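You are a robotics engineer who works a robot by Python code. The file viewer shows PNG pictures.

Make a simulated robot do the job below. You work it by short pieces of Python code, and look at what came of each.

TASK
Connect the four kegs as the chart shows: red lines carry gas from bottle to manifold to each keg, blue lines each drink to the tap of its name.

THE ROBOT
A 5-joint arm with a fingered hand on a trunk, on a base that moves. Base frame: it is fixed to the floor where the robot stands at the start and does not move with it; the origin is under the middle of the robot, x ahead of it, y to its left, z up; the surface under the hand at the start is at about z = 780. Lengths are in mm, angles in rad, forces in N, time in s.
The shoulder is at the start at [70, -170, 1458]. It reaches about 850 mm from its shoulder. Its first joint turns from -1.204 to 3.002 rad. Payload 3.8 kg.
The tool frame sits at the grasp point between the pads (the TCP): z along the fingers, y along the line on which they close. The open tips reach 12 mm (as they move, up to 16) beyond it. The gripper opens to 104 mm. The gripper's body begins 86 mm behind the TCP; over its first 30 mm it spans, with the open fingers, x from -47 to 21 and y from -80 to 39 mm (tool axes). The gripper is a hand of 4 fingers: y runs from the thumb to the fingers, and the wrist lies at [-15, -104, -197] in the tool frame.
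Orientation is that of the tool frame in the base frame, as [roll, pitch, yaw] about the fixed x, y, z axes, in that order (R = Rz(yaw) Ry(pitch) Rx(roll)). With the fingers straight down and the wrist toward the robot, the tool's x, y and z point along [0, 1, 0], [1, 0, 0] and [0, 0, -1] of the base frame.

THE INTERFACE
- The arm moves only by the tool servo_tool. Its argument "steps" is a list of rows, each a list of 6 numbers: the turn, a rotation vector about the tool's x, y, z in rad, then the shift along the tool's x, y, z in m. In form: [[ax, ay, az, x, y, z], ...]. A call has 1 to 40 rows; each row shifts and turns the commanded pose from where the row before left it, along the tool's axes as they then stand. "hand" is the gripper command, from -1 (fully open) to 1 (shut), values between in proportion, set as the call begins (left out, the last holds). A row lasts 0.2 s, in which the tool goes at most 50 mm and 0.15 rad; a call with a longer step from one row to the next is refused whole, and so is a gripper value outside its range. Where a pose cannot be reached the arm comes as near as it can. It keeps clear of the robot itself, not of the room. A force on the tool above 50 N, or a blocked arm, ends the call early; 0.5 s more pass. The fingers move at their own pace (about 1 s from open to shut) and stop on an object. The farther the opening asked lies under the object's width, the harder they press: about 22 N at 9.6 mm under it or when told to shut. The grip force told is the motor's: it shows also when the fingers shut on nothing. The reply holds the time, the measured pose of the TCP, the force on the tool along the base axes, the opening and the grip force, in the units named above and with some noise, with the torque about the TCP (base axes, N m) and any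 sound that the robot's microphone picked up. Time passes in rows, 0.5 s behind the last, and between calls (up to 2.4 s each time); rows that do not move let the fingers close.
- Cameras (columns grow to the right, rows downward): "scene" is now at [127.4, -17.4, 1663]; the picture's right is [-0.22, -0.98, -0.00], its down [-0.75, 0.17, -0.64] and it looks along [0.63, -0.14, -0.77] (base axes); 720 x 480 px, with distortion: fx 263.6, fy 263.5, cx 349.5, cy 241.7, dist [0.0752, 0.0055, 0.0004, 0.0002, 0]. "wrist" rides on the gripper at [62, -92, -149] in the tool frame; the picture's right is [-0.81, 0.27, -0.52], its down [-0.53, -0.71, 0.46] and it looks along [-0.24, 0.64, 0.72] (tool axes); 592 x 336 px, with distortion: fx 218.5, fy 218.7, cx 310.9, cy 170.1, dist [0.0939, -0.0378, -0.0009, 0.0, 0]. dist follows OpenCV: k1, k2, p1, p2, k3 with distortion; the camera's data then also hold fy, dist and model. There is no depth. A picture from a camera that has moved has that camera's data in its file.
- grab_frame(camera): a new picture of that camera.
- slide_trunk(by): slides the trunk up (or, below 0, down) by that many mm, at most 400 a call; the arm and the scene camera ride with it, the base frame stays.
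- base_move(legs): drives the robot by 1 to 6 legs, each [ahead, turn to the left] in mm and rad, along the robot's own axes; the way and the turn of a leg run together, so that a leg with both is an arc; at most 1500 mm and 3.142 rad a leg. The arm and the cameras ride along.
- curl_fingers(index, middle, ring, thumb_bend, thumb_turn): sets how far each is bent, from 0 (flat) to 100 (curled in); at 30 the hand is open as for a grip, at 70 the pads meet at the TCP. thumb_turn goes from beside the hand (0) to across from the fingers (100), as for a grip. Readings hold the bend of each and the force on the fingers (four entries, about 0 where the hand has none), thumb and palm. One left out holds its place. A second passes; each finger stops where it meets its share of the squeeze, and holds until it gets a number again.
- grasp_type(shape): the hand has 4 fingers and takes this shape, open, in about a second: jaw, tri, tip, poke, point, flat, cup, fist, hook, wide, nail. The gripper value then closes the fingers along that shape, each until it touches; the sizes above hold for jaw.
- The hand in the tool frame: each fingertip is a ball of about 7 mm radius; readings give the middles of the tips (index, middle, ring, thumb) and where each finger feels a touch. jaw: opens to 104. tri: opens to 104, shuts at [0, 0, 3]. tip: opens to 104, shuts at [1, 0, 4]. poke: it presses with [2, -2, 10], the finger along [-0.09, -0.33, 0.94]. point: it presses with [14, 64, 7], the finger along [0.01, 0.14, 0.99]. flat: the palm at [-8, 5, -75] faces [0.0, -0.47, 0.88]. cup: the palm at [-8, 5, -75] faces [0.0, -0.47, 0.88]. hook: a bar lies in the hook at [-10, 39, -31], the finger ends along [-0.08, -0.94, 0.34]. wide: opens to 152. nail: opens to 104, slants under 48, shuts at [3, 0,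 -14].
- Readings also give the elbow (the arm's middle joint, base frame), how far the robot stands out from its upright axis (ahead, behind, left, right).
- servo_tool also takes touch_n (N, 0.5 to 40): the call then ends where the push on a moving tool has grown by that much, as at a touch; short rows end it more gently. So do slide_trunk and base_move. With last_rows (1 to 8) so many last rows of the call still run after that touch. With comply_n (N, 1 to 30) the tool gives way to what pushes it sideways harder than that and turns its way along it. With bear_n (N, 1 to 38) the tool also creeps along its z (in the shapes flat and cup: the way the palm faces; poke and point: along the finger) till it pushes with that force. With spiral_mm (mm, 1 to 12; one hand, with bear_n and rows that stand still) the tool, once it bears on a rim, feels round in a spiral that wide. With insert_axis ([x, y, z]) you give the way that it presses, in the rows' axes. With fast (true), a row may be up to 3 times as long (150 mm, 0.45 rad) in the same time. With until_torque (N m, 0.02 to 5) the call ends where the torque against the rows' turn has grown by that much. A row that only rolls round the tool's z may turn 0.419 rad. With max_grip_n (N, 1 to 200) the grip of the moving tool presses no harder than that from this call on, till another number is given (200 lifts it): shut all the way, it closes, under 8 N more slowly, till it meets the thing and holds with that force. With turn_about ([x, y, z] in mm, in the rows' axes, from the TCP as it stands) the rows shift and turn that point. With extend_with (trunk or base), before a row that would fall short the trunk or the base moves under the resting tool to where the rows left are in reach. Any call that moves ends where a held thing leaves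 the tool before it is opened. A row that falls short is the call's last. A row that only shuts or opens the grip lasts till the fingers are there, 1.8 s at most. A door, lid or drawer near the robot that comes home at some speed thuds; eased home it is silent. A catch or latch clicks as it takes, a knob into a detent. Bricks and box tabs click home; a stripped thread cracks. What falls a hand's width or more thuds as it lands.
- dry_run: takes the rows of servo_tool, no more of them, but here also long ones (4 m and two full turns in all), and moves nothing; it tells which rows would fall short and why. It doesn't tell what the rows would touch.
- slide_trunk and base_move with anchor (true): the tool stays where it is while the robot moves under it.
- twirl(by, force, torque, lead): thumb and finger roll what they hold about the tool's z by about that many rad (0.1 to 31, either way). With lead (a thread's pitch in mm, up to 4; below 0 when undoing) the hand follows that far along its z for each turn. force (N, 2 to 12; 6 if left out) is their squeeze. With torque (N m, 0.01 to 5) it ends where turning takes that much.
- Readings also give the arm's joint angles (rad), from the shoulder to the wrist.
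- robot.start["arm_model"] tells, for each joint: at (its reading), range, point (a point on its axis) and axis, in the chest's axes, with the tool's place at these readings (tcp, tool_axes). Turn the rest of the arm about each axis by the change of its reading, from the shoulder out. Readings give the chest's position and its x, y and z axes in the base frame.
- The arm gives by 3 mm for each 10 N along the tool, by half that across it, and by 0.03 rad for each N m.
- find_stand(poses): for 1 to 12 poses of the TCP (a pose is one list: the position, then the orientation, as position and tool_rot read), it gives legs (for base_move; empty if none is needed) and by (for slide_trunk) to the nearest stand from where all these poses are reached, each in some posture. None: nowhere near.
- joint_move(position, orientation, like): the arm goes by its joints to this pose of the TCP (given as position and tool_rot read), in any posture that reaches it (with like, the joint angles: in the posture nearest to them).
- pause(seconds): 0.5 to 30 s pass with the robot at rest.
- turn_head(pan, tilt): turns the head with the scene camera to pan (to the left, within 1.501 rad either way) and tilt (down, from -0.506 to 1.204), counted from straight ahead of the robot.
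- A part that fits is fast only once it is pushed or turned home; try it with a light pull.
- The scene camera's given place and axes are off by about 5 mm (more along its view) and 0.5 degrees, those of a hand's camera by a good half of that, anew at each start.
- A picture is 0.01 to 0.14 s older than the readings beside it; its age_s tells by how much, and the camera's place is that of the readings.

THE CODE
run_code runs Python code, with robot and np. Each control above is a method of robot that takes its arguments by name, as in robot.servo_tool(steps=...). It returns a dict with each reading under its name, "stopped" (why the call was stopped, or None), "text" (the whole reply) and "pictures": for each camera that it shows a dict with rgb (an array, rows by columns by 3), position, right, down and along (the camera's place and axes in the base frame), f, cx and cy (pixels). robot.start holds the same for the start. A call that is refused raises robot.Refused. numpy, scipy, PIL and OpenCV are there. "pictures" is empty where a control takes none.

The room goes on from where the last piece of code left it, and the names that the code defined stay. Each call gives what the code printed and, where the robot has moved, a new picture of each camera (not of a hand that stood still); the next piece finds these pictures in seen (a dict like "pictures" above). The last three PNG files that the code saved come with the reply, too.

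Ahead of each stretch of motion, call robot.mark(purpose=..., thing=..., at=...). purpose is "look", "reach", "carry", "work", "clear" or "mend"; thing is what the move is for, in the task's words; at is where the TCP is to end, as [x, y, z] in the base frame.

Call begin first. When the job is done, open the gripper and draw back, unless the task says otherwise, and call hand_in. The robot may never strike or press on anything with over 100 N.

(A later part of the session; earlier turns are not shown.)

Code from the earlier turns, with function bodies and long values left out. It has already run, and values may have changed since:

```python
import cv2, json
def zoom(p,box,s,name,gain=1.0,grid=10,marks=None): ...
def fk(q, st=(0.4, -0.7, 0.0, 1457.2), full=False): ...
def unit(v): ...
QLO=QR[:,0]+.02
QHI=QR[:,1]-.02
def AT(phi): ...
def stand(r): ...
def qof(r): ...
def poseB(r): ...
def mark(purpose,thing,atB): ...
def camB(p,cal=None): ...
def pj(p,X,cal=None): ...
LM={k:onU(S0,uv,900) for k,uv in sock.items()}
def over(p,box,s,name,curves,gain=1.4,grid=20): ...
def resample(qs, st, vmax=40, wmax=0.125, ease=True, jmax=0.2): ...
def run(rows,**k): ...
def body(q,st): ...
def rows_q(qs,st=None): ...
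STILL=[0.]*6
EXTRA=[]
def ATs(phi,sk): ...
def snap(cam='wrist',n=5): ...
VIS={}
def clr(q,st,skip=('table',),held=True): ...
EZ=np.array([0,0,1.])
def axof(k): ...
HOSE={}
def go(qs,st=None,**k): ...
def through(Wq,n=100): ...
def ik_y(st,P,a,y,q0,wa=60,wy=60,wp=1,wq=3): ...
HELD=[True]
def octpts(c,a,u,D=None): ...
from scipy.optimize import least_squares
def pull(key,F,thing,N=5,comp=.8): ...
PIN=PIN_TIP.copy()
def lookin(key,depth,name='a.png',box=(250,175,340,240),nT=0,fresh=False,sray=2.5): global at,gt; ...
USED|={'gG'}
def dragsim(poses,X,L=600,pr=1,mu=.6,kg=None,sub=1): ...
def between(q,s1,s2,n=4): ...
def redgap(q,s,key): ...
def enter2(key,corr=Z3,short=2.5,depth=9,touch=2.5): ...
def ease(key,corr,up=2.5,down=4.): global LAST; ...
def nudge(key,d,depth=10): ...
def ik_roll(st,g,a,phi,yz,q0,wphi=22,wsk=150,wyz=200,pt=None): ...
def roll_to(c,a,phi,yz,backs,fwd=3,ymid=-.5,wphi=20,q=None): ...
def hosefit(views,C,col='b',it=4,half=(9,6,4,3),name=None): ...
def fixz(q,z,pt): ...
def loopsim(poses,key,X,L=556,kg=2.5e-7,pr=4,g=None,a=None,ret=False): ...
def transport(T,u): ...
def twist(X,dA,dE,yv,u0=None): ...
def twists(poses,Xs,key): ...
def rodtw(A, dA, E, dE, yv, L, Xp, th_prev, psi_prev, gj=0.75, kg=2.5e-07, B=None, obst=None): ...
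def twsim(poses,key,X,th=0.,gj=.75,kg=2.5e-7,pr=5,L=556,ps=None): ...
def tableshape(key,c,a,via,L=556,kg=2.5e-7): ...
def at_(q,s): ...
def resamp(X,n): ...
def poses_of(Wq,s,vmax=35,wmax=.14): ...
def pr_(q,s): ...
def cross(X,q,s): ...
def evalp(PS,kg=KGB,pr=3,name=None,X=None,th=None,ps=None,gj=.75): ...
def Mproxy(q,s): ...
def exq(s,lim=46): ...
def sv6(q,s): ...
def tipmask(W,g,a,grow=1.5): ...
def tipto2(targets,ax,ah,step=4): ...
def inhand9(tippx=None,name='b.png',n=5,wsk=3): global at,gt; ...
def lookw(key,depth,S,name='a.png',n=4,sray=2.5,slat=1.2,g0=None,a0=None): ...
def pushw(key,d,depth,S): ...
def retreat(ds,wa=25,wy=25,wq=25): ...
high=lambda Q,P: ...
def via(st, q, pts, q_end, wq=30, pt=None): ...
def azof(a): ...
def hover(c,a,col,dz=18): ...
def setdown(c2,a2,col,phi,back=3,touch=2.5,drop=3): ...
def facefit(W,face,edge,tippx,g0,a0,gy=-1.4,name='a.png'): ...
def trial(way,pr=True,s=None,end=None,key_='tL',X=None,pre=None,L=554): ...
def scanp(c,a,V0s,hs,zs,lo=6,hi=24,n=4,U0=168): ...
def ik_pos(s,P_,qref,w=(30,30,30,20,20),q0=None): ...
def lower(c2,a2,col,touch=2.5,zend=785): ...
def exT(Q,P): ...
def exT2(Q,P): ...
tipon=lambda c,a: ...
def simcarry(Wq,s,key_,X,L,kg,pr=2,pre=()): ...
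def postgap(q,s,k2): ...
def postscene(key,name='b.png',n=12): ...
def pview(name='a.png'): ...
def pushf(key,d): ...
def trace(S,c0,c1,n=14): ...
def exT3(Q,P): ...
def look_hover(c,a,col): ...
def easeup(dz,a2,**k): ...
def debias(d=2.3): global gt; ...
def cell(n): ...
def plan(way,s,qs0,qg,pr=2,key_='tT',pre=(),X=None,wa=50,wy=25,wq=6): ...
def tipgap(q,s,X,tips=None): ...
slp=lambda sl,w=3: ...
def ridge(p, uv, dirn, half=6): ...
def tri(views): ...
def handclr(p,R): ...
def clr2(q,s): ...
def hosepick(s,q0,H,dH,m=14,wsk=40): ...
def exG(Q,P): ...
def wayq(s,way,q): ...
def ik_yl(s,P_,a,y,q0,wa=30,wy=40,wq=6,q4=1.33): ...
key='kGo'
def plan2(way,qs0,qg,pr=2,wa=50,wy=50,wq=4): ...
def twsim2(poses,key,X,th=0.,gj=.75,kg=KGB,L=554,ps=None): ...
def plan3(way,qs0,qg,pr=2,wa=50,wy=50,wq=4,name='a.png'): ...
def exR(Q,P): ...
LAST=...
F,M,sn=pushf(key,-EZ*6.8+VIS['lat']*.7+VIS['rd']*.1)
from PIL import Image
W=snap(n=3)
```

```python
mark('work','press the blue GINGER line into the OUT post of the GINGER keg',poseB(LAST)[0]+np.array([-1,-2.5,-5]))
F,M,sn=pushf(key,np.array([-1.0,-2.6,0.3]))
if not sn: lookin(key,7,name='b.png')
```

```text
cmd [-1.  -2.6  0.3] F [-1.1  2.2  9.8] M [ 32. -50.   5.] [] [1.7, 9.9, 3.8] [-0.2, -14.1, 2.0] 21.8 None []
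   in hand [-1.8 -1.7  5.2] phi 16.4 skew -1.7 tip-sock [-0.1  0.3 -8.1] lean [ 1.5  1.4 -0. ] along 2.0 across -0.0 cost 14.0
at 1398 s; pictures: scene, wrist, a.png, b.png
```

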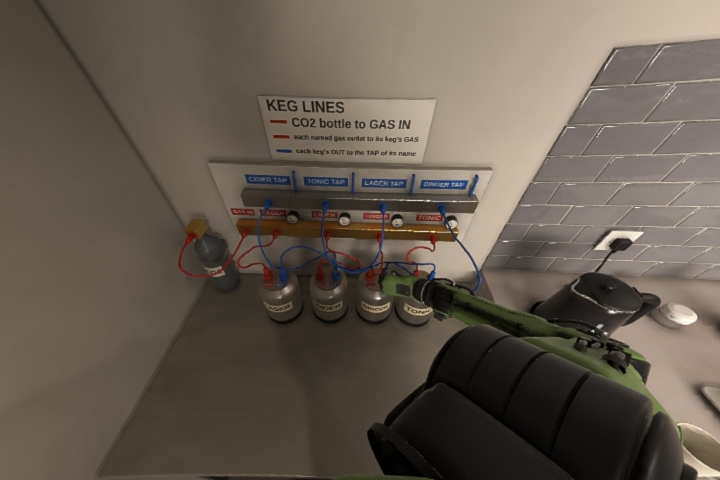

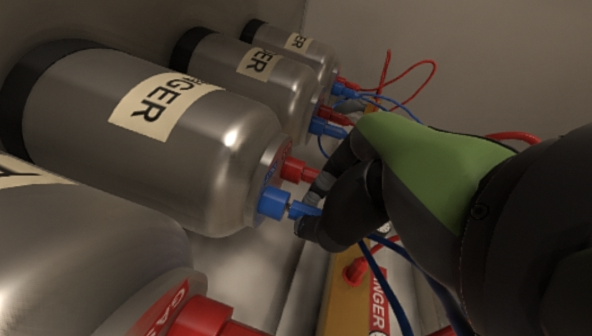

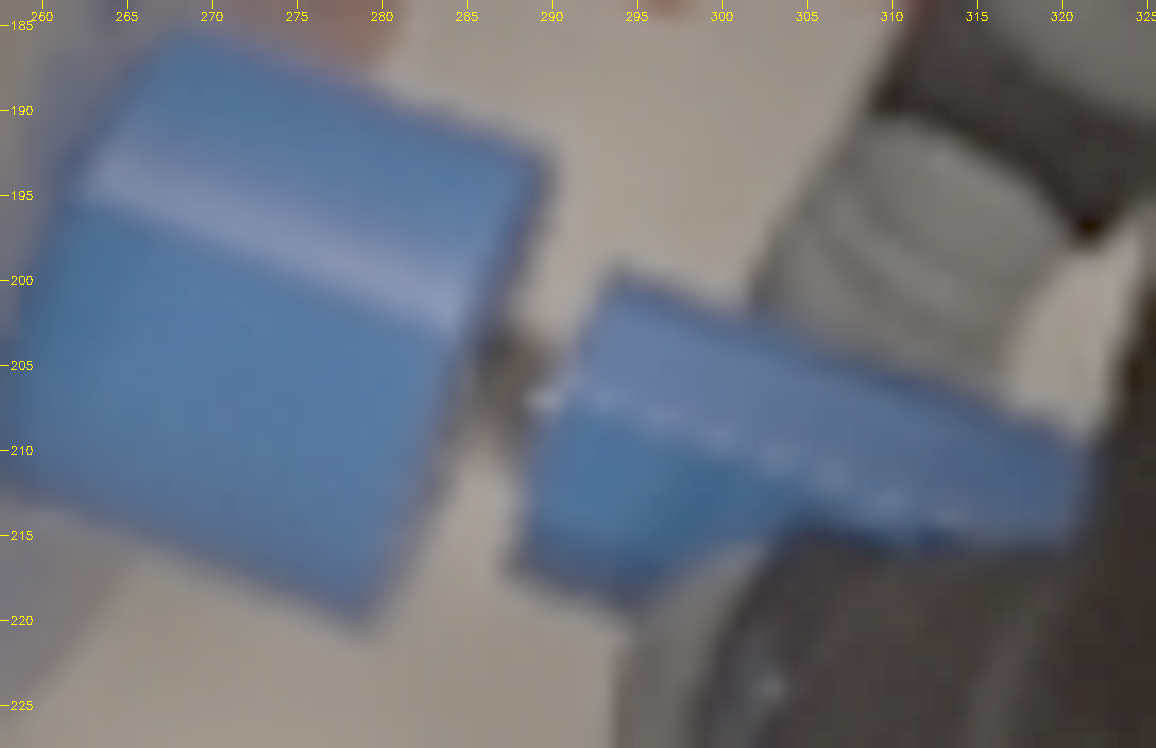

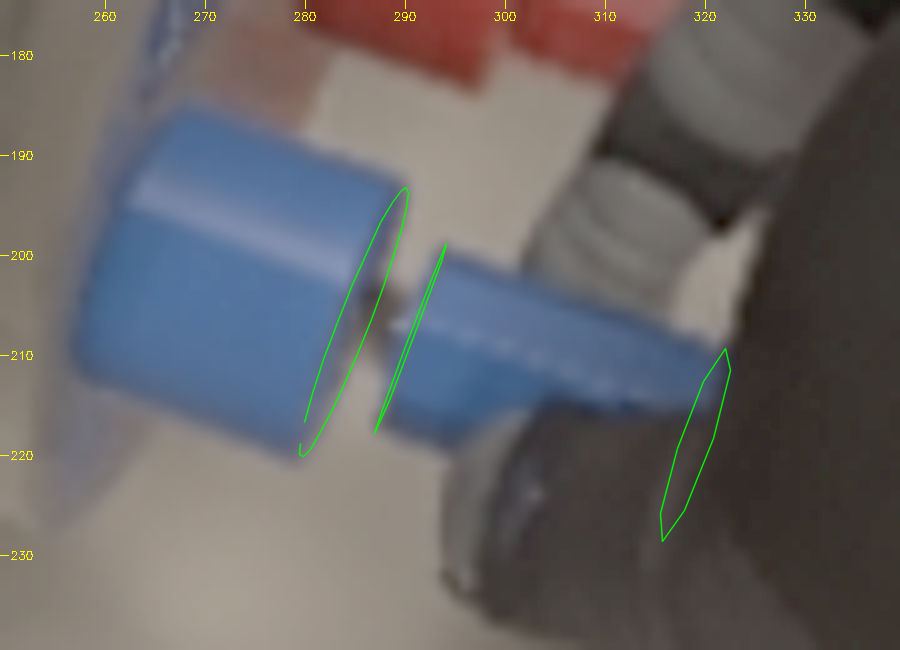

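```python
F,M,sn=pushf(key,np.array([-.7,-.2,-4.5]))
if not sn: lookin(key,9,name='b.png')
```

```text
cmd [-0.7 -0.2 -4.5] F [ 0.1  1.  10. ] M [39. -4. -5.] ['heard: snap'] [1.7, 9.9, 3.8] [-0.2, -14.1, 2.0] 20.4 None []
at 1400 s; pictures: scene, wrist, a.png
```

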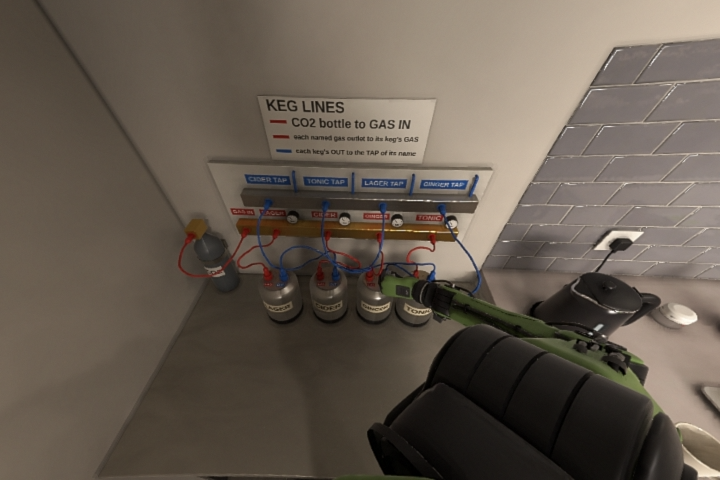

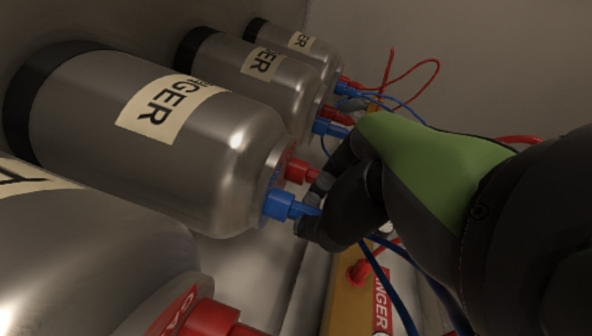

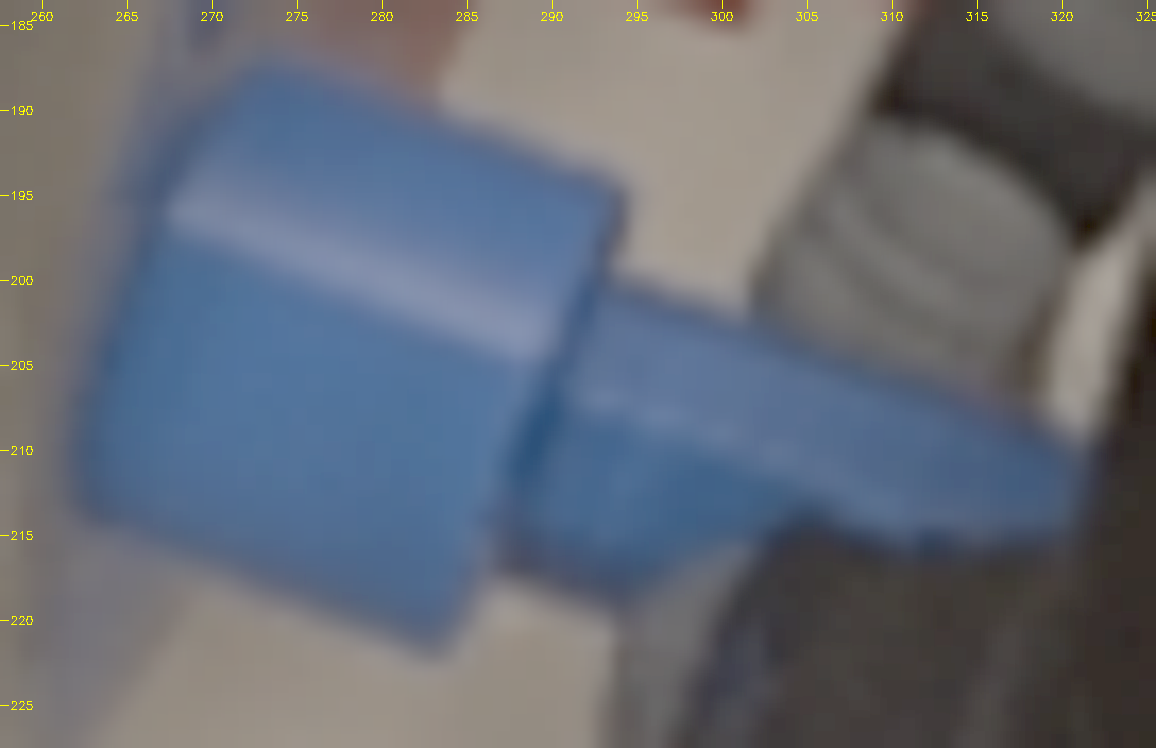

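```python
ok=pull(key,F,'the blue GINGER line',N=4.5,comp=.58);print(ok)
```

```text
pull [ 1.9  3.5 -5.2] moved [-1.1 -3.2  3.6] [] 21.5
True
at 1402 s; pictures: scene, wrist, a.png
```

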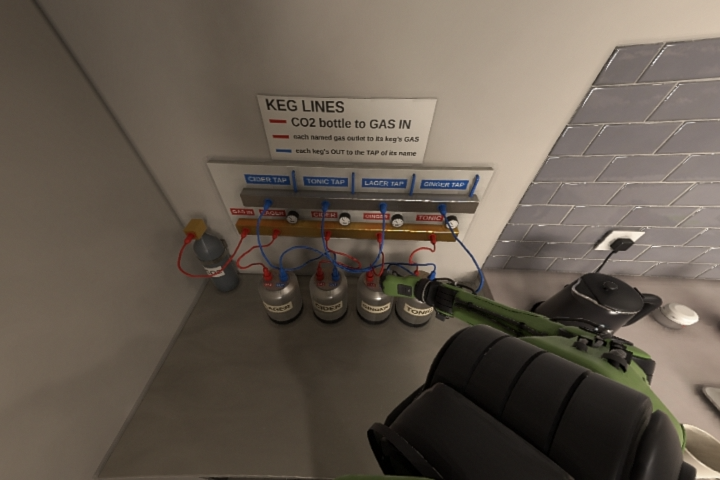

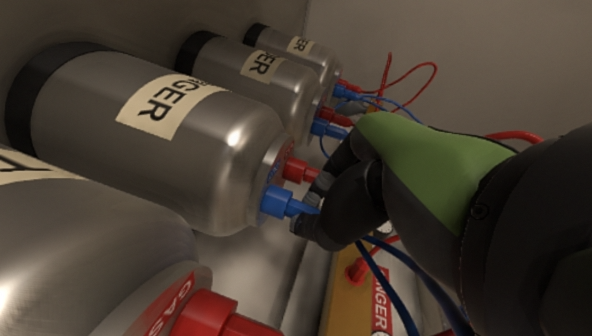

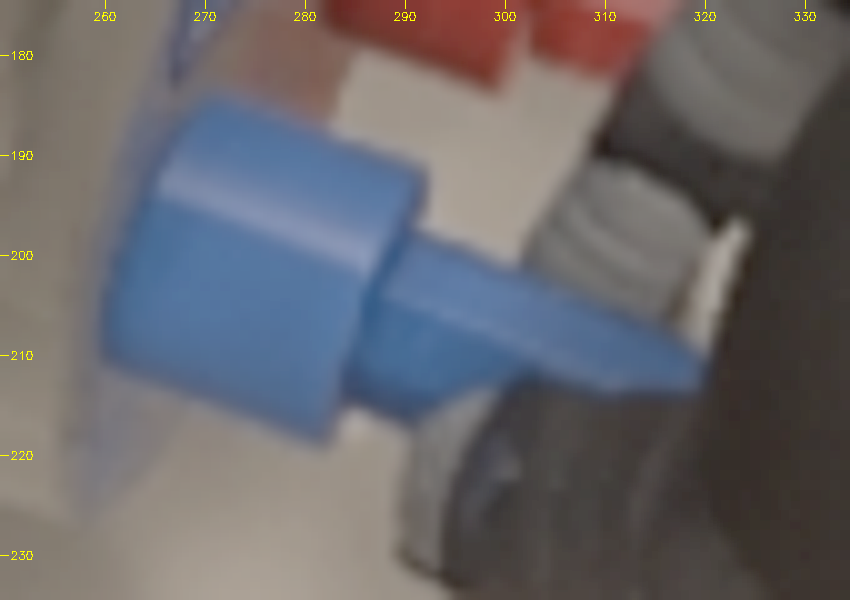

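```python
USED.add('kGo')
S=snap('scene',n=6);zoom(S,(340,190,520,330),6,'s.png',1.6,20)
W=snap(n=4);zoom(W,(250,100,592,336),3.4,'w.png',2.0,20)
print(poseB(LAST),qof(LAST))
```

```text
(array([ 818.609, -361.729, 1009.2  ]), array([[-0.36 , -0.241,  0.902],
       [-0.114,  0.97 ,  0.213],
       [-0.926, -0.026, -0.376]])) [-0.459  0.888  1.415  0.367 -0.531]
at 1403 s; pictures: s.png, w.png
```

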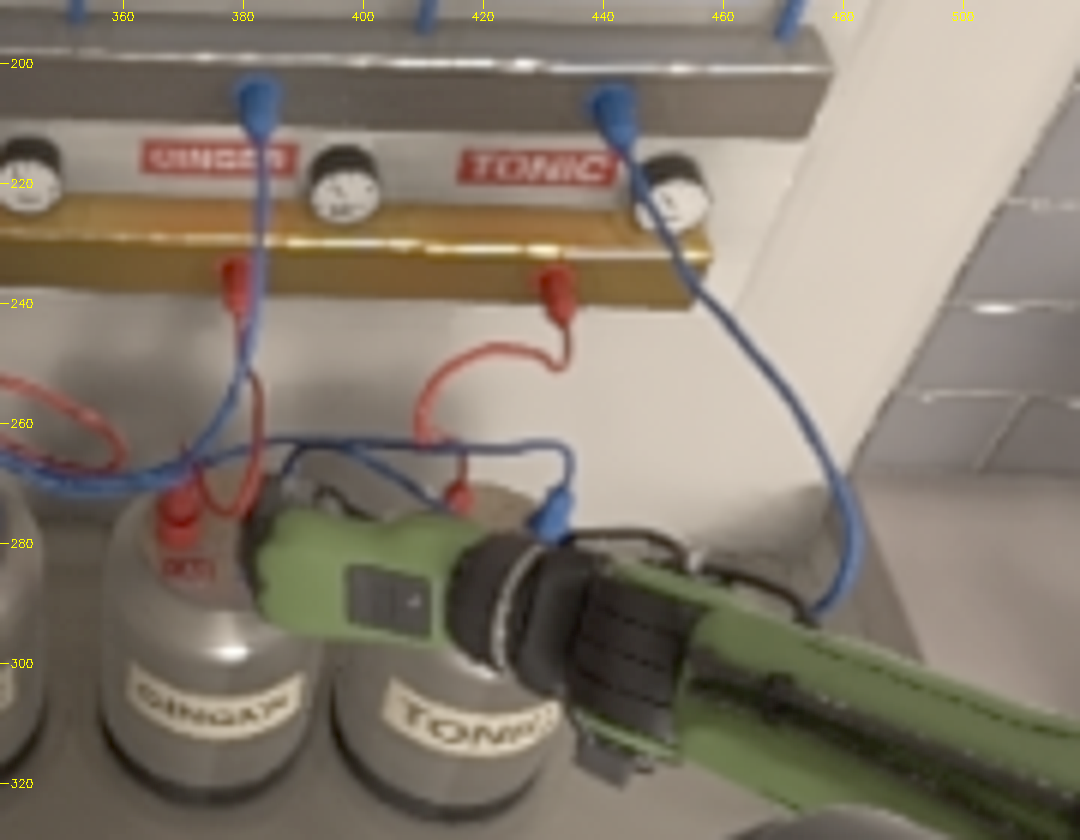

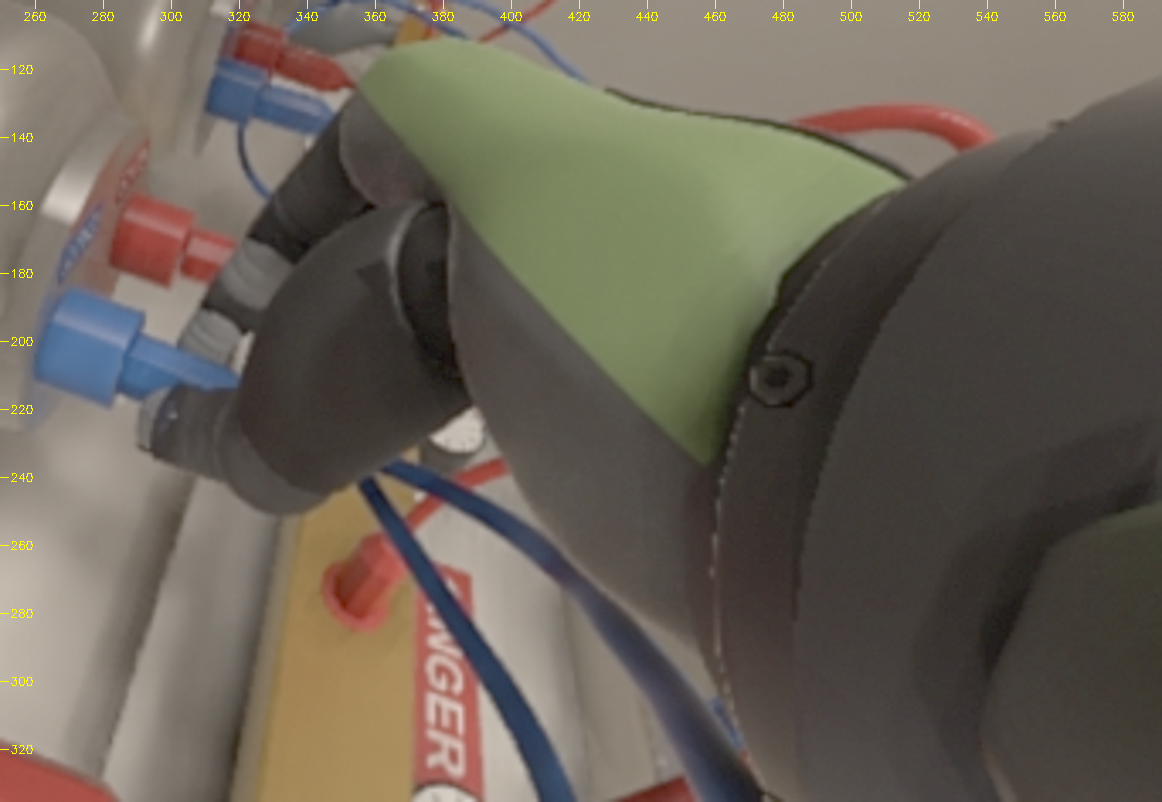

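```python
st=stand(LAST);q0=qof(LAST);p_,R=fk(q0,st);gt,at=PIN.copy(),AT(21);p0=p_+R@PIN;away=unit(-R[:,2]*[1,1,0]);print(away,list(HOSE),len(EXTRA))
W1_=ik_y(st,p0+away*14+[0,1.5,0],R@at,R[:,1],q0,wa=30,wy=100,wq=10);W2_=ik_y(st,p0+away*38+[-10,2,0],R@at,R[:,1],W1_,wa=15,wy=60,wq=10);W3_=ik_y(st,p0+away*45+[-70,0,0],R@at,R[:,1],W2_,wa=8,wy=30,wq=10)
qs=resample(through([q0,W1_,W2_,W3_]),st,vmax=20,wmax=.08)
for q in qs: p,R=fk(q,st);print(q.round(2),p.round(),(R@at).round(2),R[:,1].round(2),clr(q,st)[:2])
print(robot.dry_run(steps=rows_q(qs))['text'][:200])
```

```text
[-0.973 -0.232  0.   ] ['R5', 'R2', 'R1', 'R3', 'B4', 'B3', 'R4', 'B2', 'B1'] 8
[-0.46  0.89  1.42  0.37 -0.53] [ 820. -362. 1009.] [-0.01 -0.03 -1.  ] [-0.24  0.97 -0.03] (-5, 'x7')
[-0.5   0.92  1.46  0.34 -0.49] [ 811. -363. 1009.] [-0.05 -0.04 -1.  ] [-0.25  0.97 -0.03] (-8, 'x7')
[-0.56  0.97  1.53  0.28 -0.41] [ 797. -365. 1008.] [-0.12 -0.06 -0.99] [-0.26  0.97 -0.03] (0, 'x7')
[-0.62  1.03  1.59  0.23 -0.32] [ 783. -368. 1008.] [-0.2  -0.09 -0.98] [-0.26  0.96 -0.03] (8, 'x7')
[-0.68  1.08  1.63  0.22 -0.24] [ 767. -368. 1010.] [-0.27 -0.1  -0.96] [-0.29  0.96 -0.02] (18, 'x7')
[-0.73  1.14  1.67  0.22 -0.16] [ 751. -367. 1011.] [-0.33 -0.11 -0.94] [-0.31  0.95 -0.01] (30, 'x6')
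[-0.78  1.2   1.71  0.23 -0.08] [ 736. -367. 1011.] [-0.4  -0.13 -0.91] [-0.33  0.94  0.  ] (34, 'x6')
[-0.83  1.26  1.73  0.23  0.  ] [ 722. -369. 1010.] [-0.46 -0.16 -0.87] [-0.34  0.94  0.01] (38, 'x6')
[-0.87  1.31  1.75  0.23  0.05] [ 712. -370. 1009.] [-0.5  -0.18 -0.85] [-0.35  0.94  0.01] (41, 'x6')
[-0.88  1.32  1.75  0.23  0.08] [ 708. -371. 1009.] [-0.52 -0.19 -0.83] [-0.36  0.93  0.01] (42, 'x6')
every row is in reach
fingertips at the last pose, as now bent (base frame): [[653.0, -448.0, 1007.0], [627.0, -467.0, 1063.0], [637.0, -467.0, 1079.0], [656.0, -472.0, 1007.0]]
at 1403 s; pictures: scene, wrist
```

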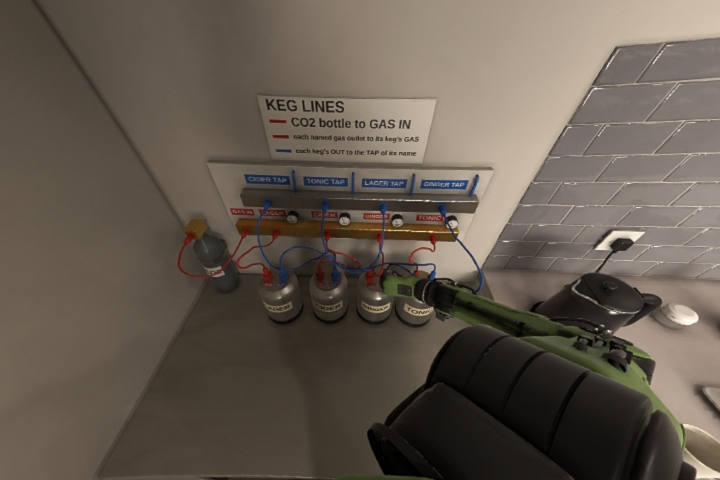

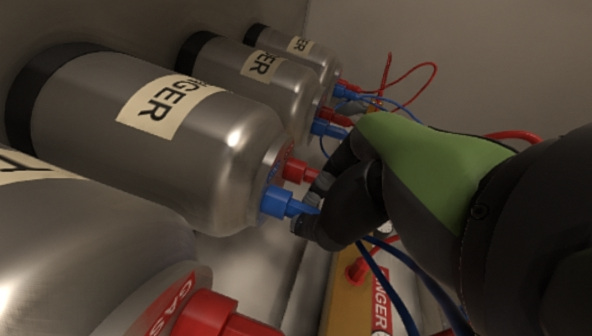

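```python
mark('clear','blue GINGER line at the GINGER keg',fk(qs[-1],st)[0])
r=run([STILL]*2+rows_q(qs),hand=.45);HELD[0]=False
print(r['text'])
S=snap('scene',n=6);zoom(S,(340,190,520,330),6,'s.png',1.6,20)
```

```text
t=1406.9 stop=None P=[ 707.9 -371.9 1007.5] F=[ 0.4  0.1 -0.3] T=[0.01 0.   0.01] w=31.2 gf=0.0 q=[-0.878  1.319  1.751  0.236  0.072] st=[ 171.594 -301.696    0.748 1468.5  ]
    ["joints allow a turn about the tool's z of: [0.0, 0.0]"]
time_s: 1406.9
position: [655.1, -458.6, 1007.5]
tool_rot: [3.124, 0.623, -2.914]
ft_force: [0.4, 0.1, -0.3]
ft_torque: [0.01, 0.0, 0.01]
grip_width: 31.2
gripper_force: 0.0
shape: tip
bend: [58.0, 93.0, 95.0, 58.0, 100.0]
finger forces: [0.0, 0.1, 0.1, 0.0, 0.1, 0.0]
fingertips: [[0.3, 21.7, 3.7], [-10.0, -4.0, -47.2], [-24.9, -7.0, -56.5], [0.7, -23.1, 2.8]]
joint angles: [-0.878, 1.319, 0.0, 1.751, 0.0, 0.236, 0.072]
elbow: [439.4, -711.0, 1392.1]
joints allow a turn about the tool's z of: [0.0, 0.0]
trunk travel left (down, up): [-921.0, 19.0]
robot x, y, heading: [134.3, -317.0, 0.62]
stands out: [373.0, 272.0, 309.0, 564.0]
chest position: [132.0, -321.0, 1468.5]
chest axes: [[0.8132, 0.582, -0.0001], [-0.582, 0.8132, 0.0003], [0.0003, -0.0002, 1.0]]
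head pan, tilt: [-0.7, 0.798]
at 1407 s; pictures: scene, wrist, s.png
```

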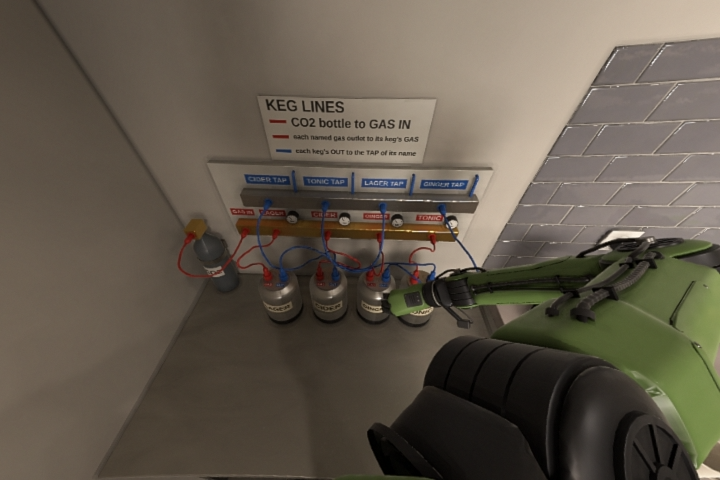

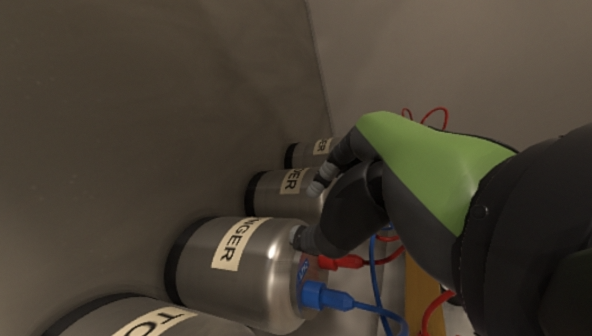

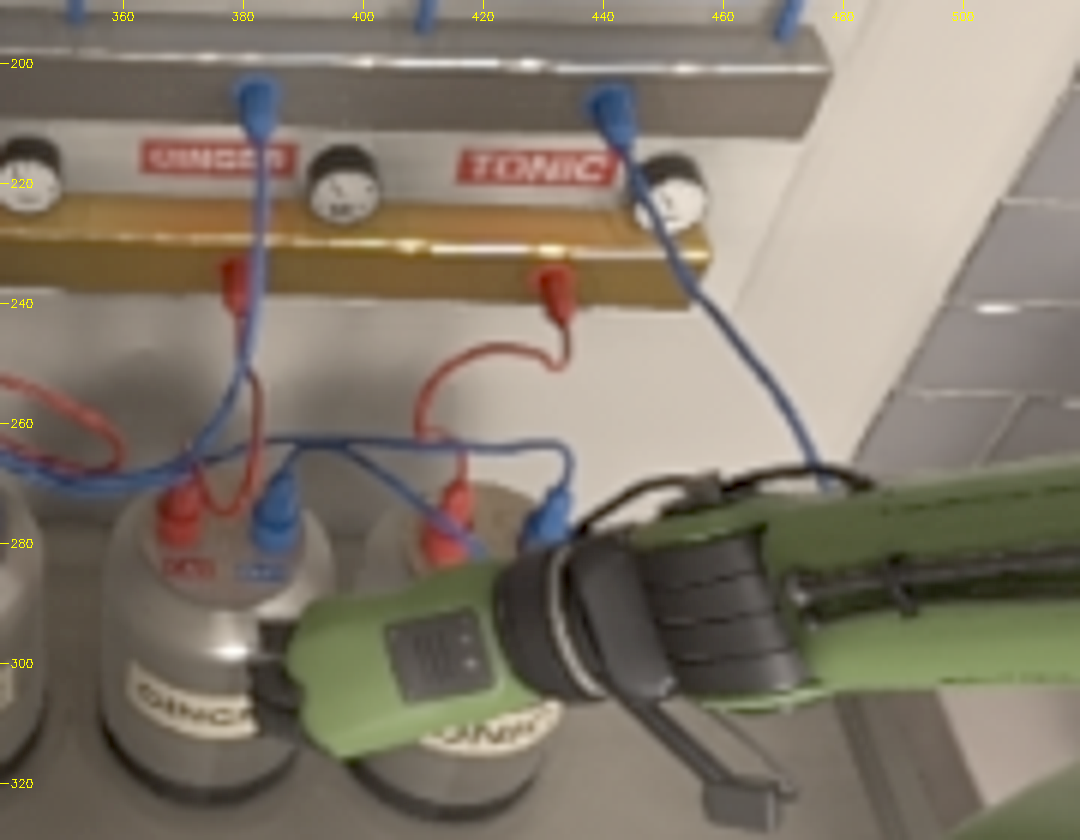

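```python
st=stand(LAST);q0=qof(LAST);S=snap('scene',n=3)
print(QLO,QHI)
ims=[]
cands=[]
for P,qg in [((560,-400,1000),[-1.0,1.2,2.0,0.0,.2]),((540,-420,960),[-.9,.9,2.0,-.1,.1]),((520,-400,1020),[-.9,1.0,2.2,-.2,.1])]:
    f=lambda q:np.r_[fk(q,st)[0]-np.array(P,float),20*(q-np.array(qg))]
    q=least_squares(f,np.clip(qg,QLO+.1,QHI-.1),bounds=(QLO+.06,QHI-.06)).x;cands.append(q)
    p,R=fk(q,st);path=np.linspace(q0,q,12)
    print(q.round(2),p.round(),R[:,2].round(2),[clr2(x,st)[:2] for x in path[::2]])
    B,rr=body(q,st);im=np.ascontiguousarray(S['rgb'].copy());C=camB(S)[0]
    for b,r_ in zip(B,rr):
        uv=pj(S,b[None])[0];d=np.linalg.norm(b-C)
        if np.abs(uv).max()<3000: cv2.circle(im,(int(uv[0]),int(uv[1])),int(263*r_/d),(255,255,0),1)
    ims.append(im[130:480,150:720])
Image.fromarray(np.vstack(ims)).save('a.png')
```

```text
[-1.132 -0.381  0.055 -1.987 -2.982] [2.947 2.546 2.493 1.987 2.982]
[-1.07  1.17  2.28 -0.63  0.18] [ 561. -398.  997.] [ 0.4  -0.23 -0.89] [(42, 'x6'), (69, 'x6'), (96, 'x6'), (122, 'x7'), (144, 'x3'), (164, 'x3')]
[-1.07  0.96  2.15 -0.45  0.08] [ 541. -419.  958.] [ 0.35 -0.19 -0.92] [(42, 'x6'), (76, 'x6'), (105, 'x7'), (133, 'x7'), (156, 'kegG'), (173, 'self')]
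[-1.07  1.    2.43 -0.86  0.09] [ 522. -398. 1014.] [ 0.37 -0.31 -0.88] [(42, 'x6'), (79, 'x6'), (113, 'x7'), (139, 'x3'), (164, 'x3'), (155, 'self')]
at 1407 s; pictures: a.png
```

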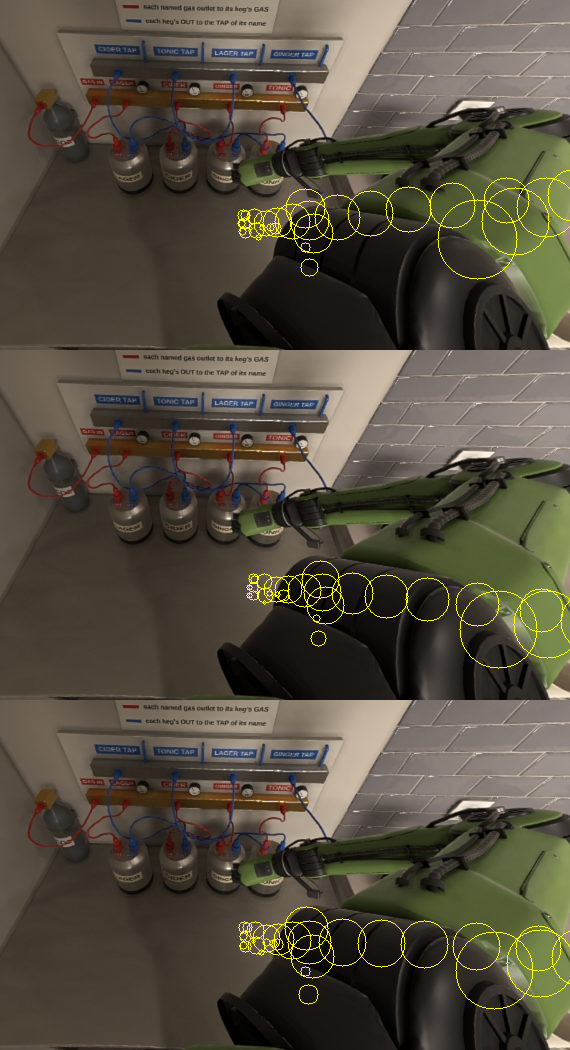

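```python
W=snap(n=2)
def fakecam(q):
    p,R=fk(q,st);c=p+R@np.array([62,-92,-149.]);A=np.array([R@unit(v) for v in([-0.81,0.27,-0.52],[-0.53,-0.71,0.46],[-0.24,0.64,0.72])])
    return lambda X:(lambda Y:np.c_[310.9+218.5*Y[:,0]/Y[:,2],170+218.5*Y[:,1]/Y[:,2]])((np.atleast_2d(X)-c)@A.T),c
KK=list(LM);X=np.array([LM[k] for k in KK]);print({k:LM[k].round() for k in KK})
for wv in(0,.1,.3):
    def f(q):
        pr,c=fakecam(q);uv=pr(np.array([[850,-400,1040.]]))[0]
        return np.r_[(fk(q,st)[0]-[570,-400,1020])*[1,.4,.3],25*(q-q0),wv*(uv-[230,210])]
    q=least_squares(f,np.clip(cands[0],QLO+.1,QHI-.1),bounds=(QLO+.06,QHI-.06)).x;pr,c=fakecam(q);p,R=fk(q,st)
    print(wv,q.round(2),p.round(),R[:,2].round(2),c.round(),[clr2(x,st)[:2] for x in np.linspace(q0,q,7)])
    print({k:tuple(u.round().astype(int).tolist()) for k,u in zip(KK,pr(X))})
```

```text
{'bot': array([ 881.,  258., 1091.]), 'gasin': array([ 921.,  102., 1083.]), 'gL': array([ 920.,    3., 1083.]), 'gC': array([ 919., -167., 1083.]), 'gG': array([ 918., -338., 1083.]), 'gT': array([ 917., -507., 1083.]), 'tC': array([ 920.,    2., 1203.]), 'tT': array([ 919., -168., 1203.]), 'tL': array([ 918., -338., 1203.]), 'tG': array([ 917., -507., 1203.]), 'kLg': array([812.,  26., 991.]), 'kLo': array([812., -26., 991.]), 'kCg': array([ 822., -144.,  990.]), 'kCo': array([ 821., -196.,  990.]), 'kGg': array([ 824., -309.,  990.]), 'kGo': array([ 823., -361.,  990.]), 'kTg': array([ 820., -456.,  991.]), 'kTo': array([ 820., -507.,  990.]), 'R1L': array([406., 241., 788.]), 'R1R': array([ 405., -133.,  788.]), 'B1L': array([456., 295., 788.]), 'B1R': array([ 419., -299.,  789.]), 'B2L': array([473., 123., 788.]), 'B2R': array([ 470., -470.,  788.]), 'R2L': array([527.,  94., 788.]), 'R2R': array([ 525., -272.,  789.]),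 'R3L': array([ 591., -109.,  788.]), 'R3R': array([ 580., -482.,  788.]), 'B3L': array([606., 256., 788.]), 'B3R': array([ 636., -336.,  788.]), 'B4L': array([689., -97., 788.]), 'B4R': array([ 668., -692.,  788.]), 'R4f': array([ 838., -649.,  788.]), 'R4n': array([ 466., -612.,  788.])}
0 [-1.07  1.22  1.77  0.57  0.14] [ 571. -388.  995.] [ 0.22  0.41 -0.88] [ 514. -545. 1076.] [(42, 'x6'), (60, 'x6'), (77, 'x6'), (92, 'x6'), (106, 'x6'), (120, 'x6'), (135, 'x6')]
{'bot': (416, 185), 'gasin': (431, 217), 'gL': (442, 236), 'gC': (472, 289), 'gG': (540, 408), 'gT': (838, 931), 'tC': (494, 219), 'tT': (550, 270), 'tL': (691, 399), 'tG': (1712, 1338), 'kLg': (388, 211), 'kLo': (390, 221), 'kCg': (398, 255), 'kCo': (403, 274), 'kGg': (417, 338), 'kGo': (428, 384), 'kTg': (461, 540), 'kTo': (503, 728), 'R1L': (279, 116), 'R1R': (216, 129), 'B1L': (290, 126), 'B1R': (150, 152), 'B2L': (277, 137), 'B2R': (-13, 263), 'R2L': (283, 153), 'R2R': (206, 204), 'R3L': (268, 196), 'R3R': (67, 383), 'B3L': (308, 160), 'B3R': (222, 288), 'B4L': (292, 226), 'B4R': (3991, -5740), 'R4f': (-56, 1907), 'R4n': (-1564, 916)}
0.1 [-1.07  1.18  2.22 -0.48  0.04] [ 573. -392.  991.] [ 0.47 -0.13 -0.87] [ 463. -476. 1115.] [(42, 'x6'), (66, 'x6'), (89, 'x6'), (111, 'x6'), (134, 'x6'), (154, 'x3'), (172, 'x3')]
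{'bot': (498, 129), 'gasin': (492, 173), 'gL': (490, 199), 'gC': (486, 262), 'gG': (479, 365), 'gT': (466, 567), 'tC': (570, 204), 'tT': (589, 284), 'tL': (625, 434), 'tG': (717, 819), 'kLg': (440, 158), 'kLo': (436, 170), 'kCg': (425, 210), 'kCo': (419, 230), 'kGg': (403, 287), 'kGo': (392, 320), 'kTg': (367, 400), 'kTo': (348, 461), 'R1L': (350, -1), 'R1R': (263, 30), 'B1L': (363, 15), 'B1R': (190, 69), 'B2L': (340, 35), 'B2R': (84, 175), 'R2L': (342, 59), 'R2R': (246, 127), 'R3L': (312, 117), 'R3R': (151, 250), 'B3L': (373, 68), 'B3R': (255, 201), 'B4L': (331, 150), 'B4R': (-6, 518), 'R4f': (176, 477), 'R4n': (-168, 306)}
0.3 [-0.98  1.08  2.43 -0.97 -0.38] [ 584. -397. 1038.] [ 0.69 -0.28 -0.67] [ 455. -462. 1155.] [(42, 'x6'), (68, 'x6'), (93, 'x7'), (110, 'x3'), (125, 'x3'), (141, 'x3'), (147, 'self')]
{'bot': (522, 171), 'gasin': (492, 210), 'gL': (475, 232), 'gC': (438, 281), 'gG': (386, 351), 'gT': (306, 459), 'tC': (545, 266), 'tT': (515, 334), 'tL': (468, 440), 'tG': (386, 627), 'kLg': (446, 176), 'kLo': (436, 187), 'kCg': (406, 218), 'kCo': (391, 232), 'kGg': (353, 270), 'kGo': (331, 290), 'kTg': (284, 335), 'kTo': (253, 364), 'R1L': (432, -24), 'R1R': (320, -13), 'B1L': (440, -1), 'B1R': (235, 8), 'B2L': (403, 15), 'B2R': (119, 78), 'R2L': (395, 42), 'R2R': (270, 81), 'R3L': (339, 92), 'R3R': (158, 159), 'B3L': (425, 62), 'B3R': (257, 151), 'B4L': (346, 130), 'B4R': (14, 292), 'R4f': (135, 324), 'R4n': (-66, 115)}
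at 1407 s; pictures: none, as the robot has not moved
```

```python
qs=resample(np.linspace(q0,cands[0],60),st,vmax=35,wmax=.1)
print(len(qs),[clr2(x,st)[:2] for x in qs])
mark('clear','the connected kegs',fk(qs[-1],st)[0])
r=go(qs,st,hand=-.95)
S=snap('scene',n=12);zoom(S,(165,165,505,335),4,'s.png',1.6,20)
```

```text
8 [(42, 'x6'), (57, 'x6'), (84, 'x6'), (111, 'x6'), (134, 'x3'), (154, 'x3'), (168, 'x3'), (174, 'x3')]
t=1408.7 stop=None P=[ 558.8 -398.2  997.6] F=[-0.4 -0.1  0.1] T=[-0.01  0.02 -0.03] w=99.7 gf=0.1 q=[-1.073  1.173  2.29  -0.637  0.185] st=[ 171.495 -301.708    0.748 1468.5  ]
    ["joints allow a turn about the tool's z of: [0.0, 0.0]"]
at 1409 s; pictures: scene, wrist, s.png
```

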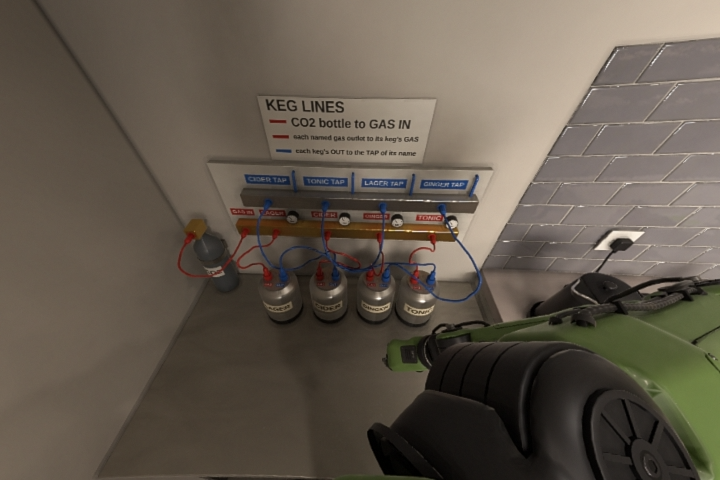

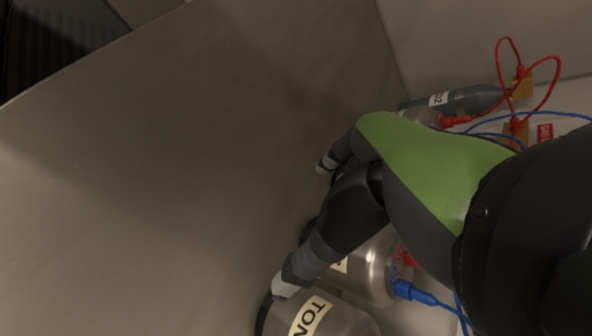

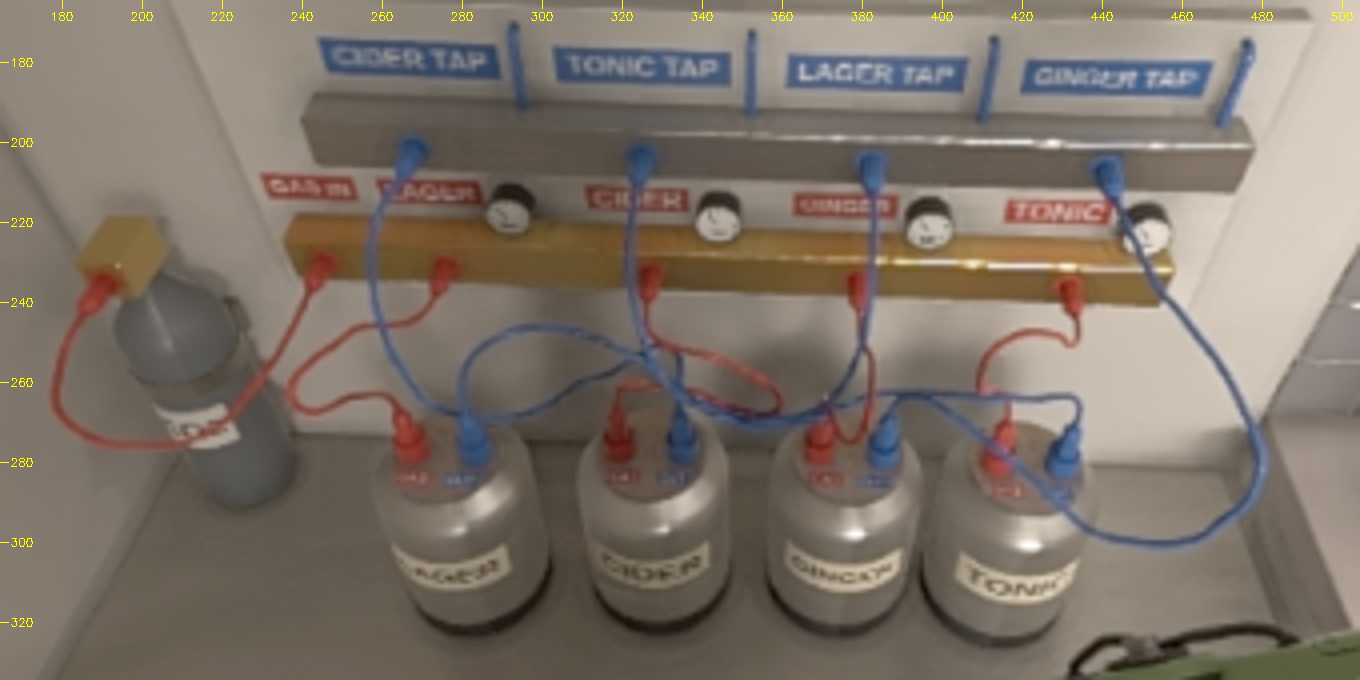

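```python
keys=['bot','gasin','gL','gC','gG','gT','tC','tT','tL','tG','kLg','kLo','kCg','kCo','kGg','kGo','kTg','kTo']
tiles=[]
for k in keys:
    ax=axof(k);c=LM[k]-ax*15;uv=pj(S,c[None])[0];b=(int(uv[0])-11,int(uv[1])-11,int(uv[0])+11,int(uv[1])+11)
    X=octpts(c,ax,np.array([0,1,0.]))
    im=over(S,b,10,None,[X[list(range(i,i+8))+[i]] for i in(0,8)],1.7,0);cv2.putText(im,k,(3,14),0,.5,(255,255,0),1);tiles.append(im)
Image.fromarray(np.vstack([np.hstack(tiles[i:i+6]) for i in(0,6,12)])).save('a.png')
S0=robot.start['pictures']['scene'];S0=dict(S0)
kegs=[(811,0),(821,-168),(823,-334),(821,-480)]
def ring(c,r,z): t=np.linspace(0,2*np.pi,40);return np.c_[c[0]+r*np.cos(t),c[1]+r*np.sin(t),np.full(40,z)]
cur=[ring(c,65,782) for c in kegs]+[LM[k][None] for k in keys]
a=over(S,(165,165,505,335),3,None,cur,1.6,0)
try:
    uv=pj(S0,np.vstack(cur));b=(int(uv[:,0].min())-30,int(uv[:,1].min())-40,int(uv[:,0].min())-30+340,int(uv[:,1].min())-40+170)
    b0=over(S0,b,3,None,cur,1.6,0);Image.fromarray(np.vstack([b0,a])).save('b.png')
except Exception as e: print(e);Image.fromarray(a).save('b.png')
```

```text
'cam'
at 1409 s; pictures: a.png, b.png
```

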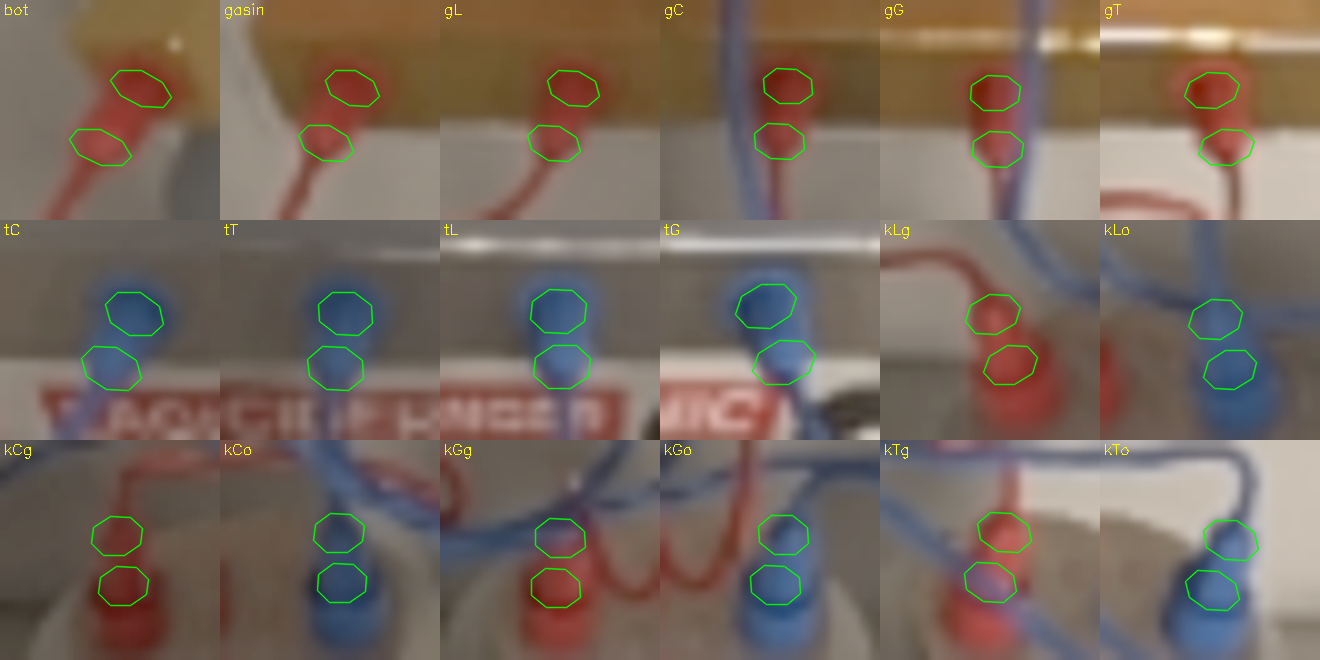

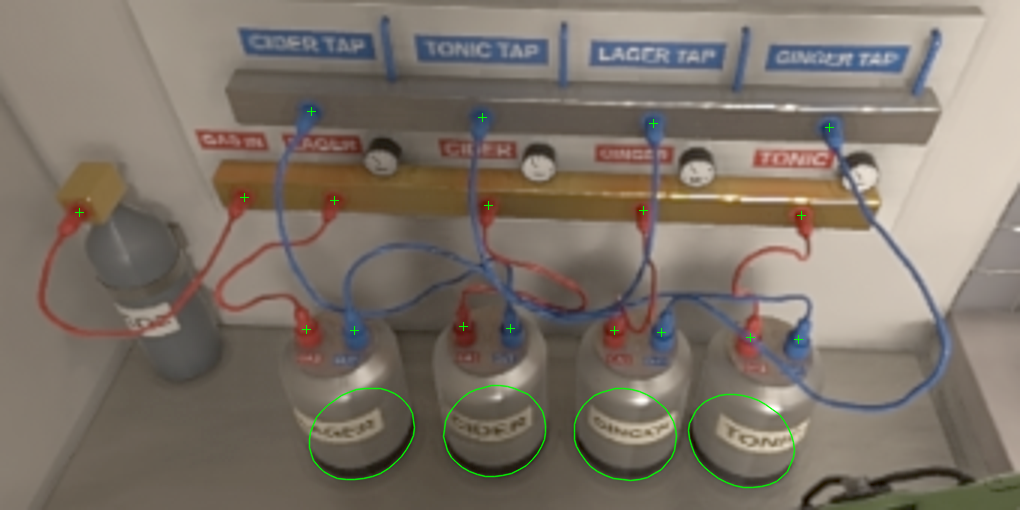

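Request:
hand_in()

```text
Handed in.
```

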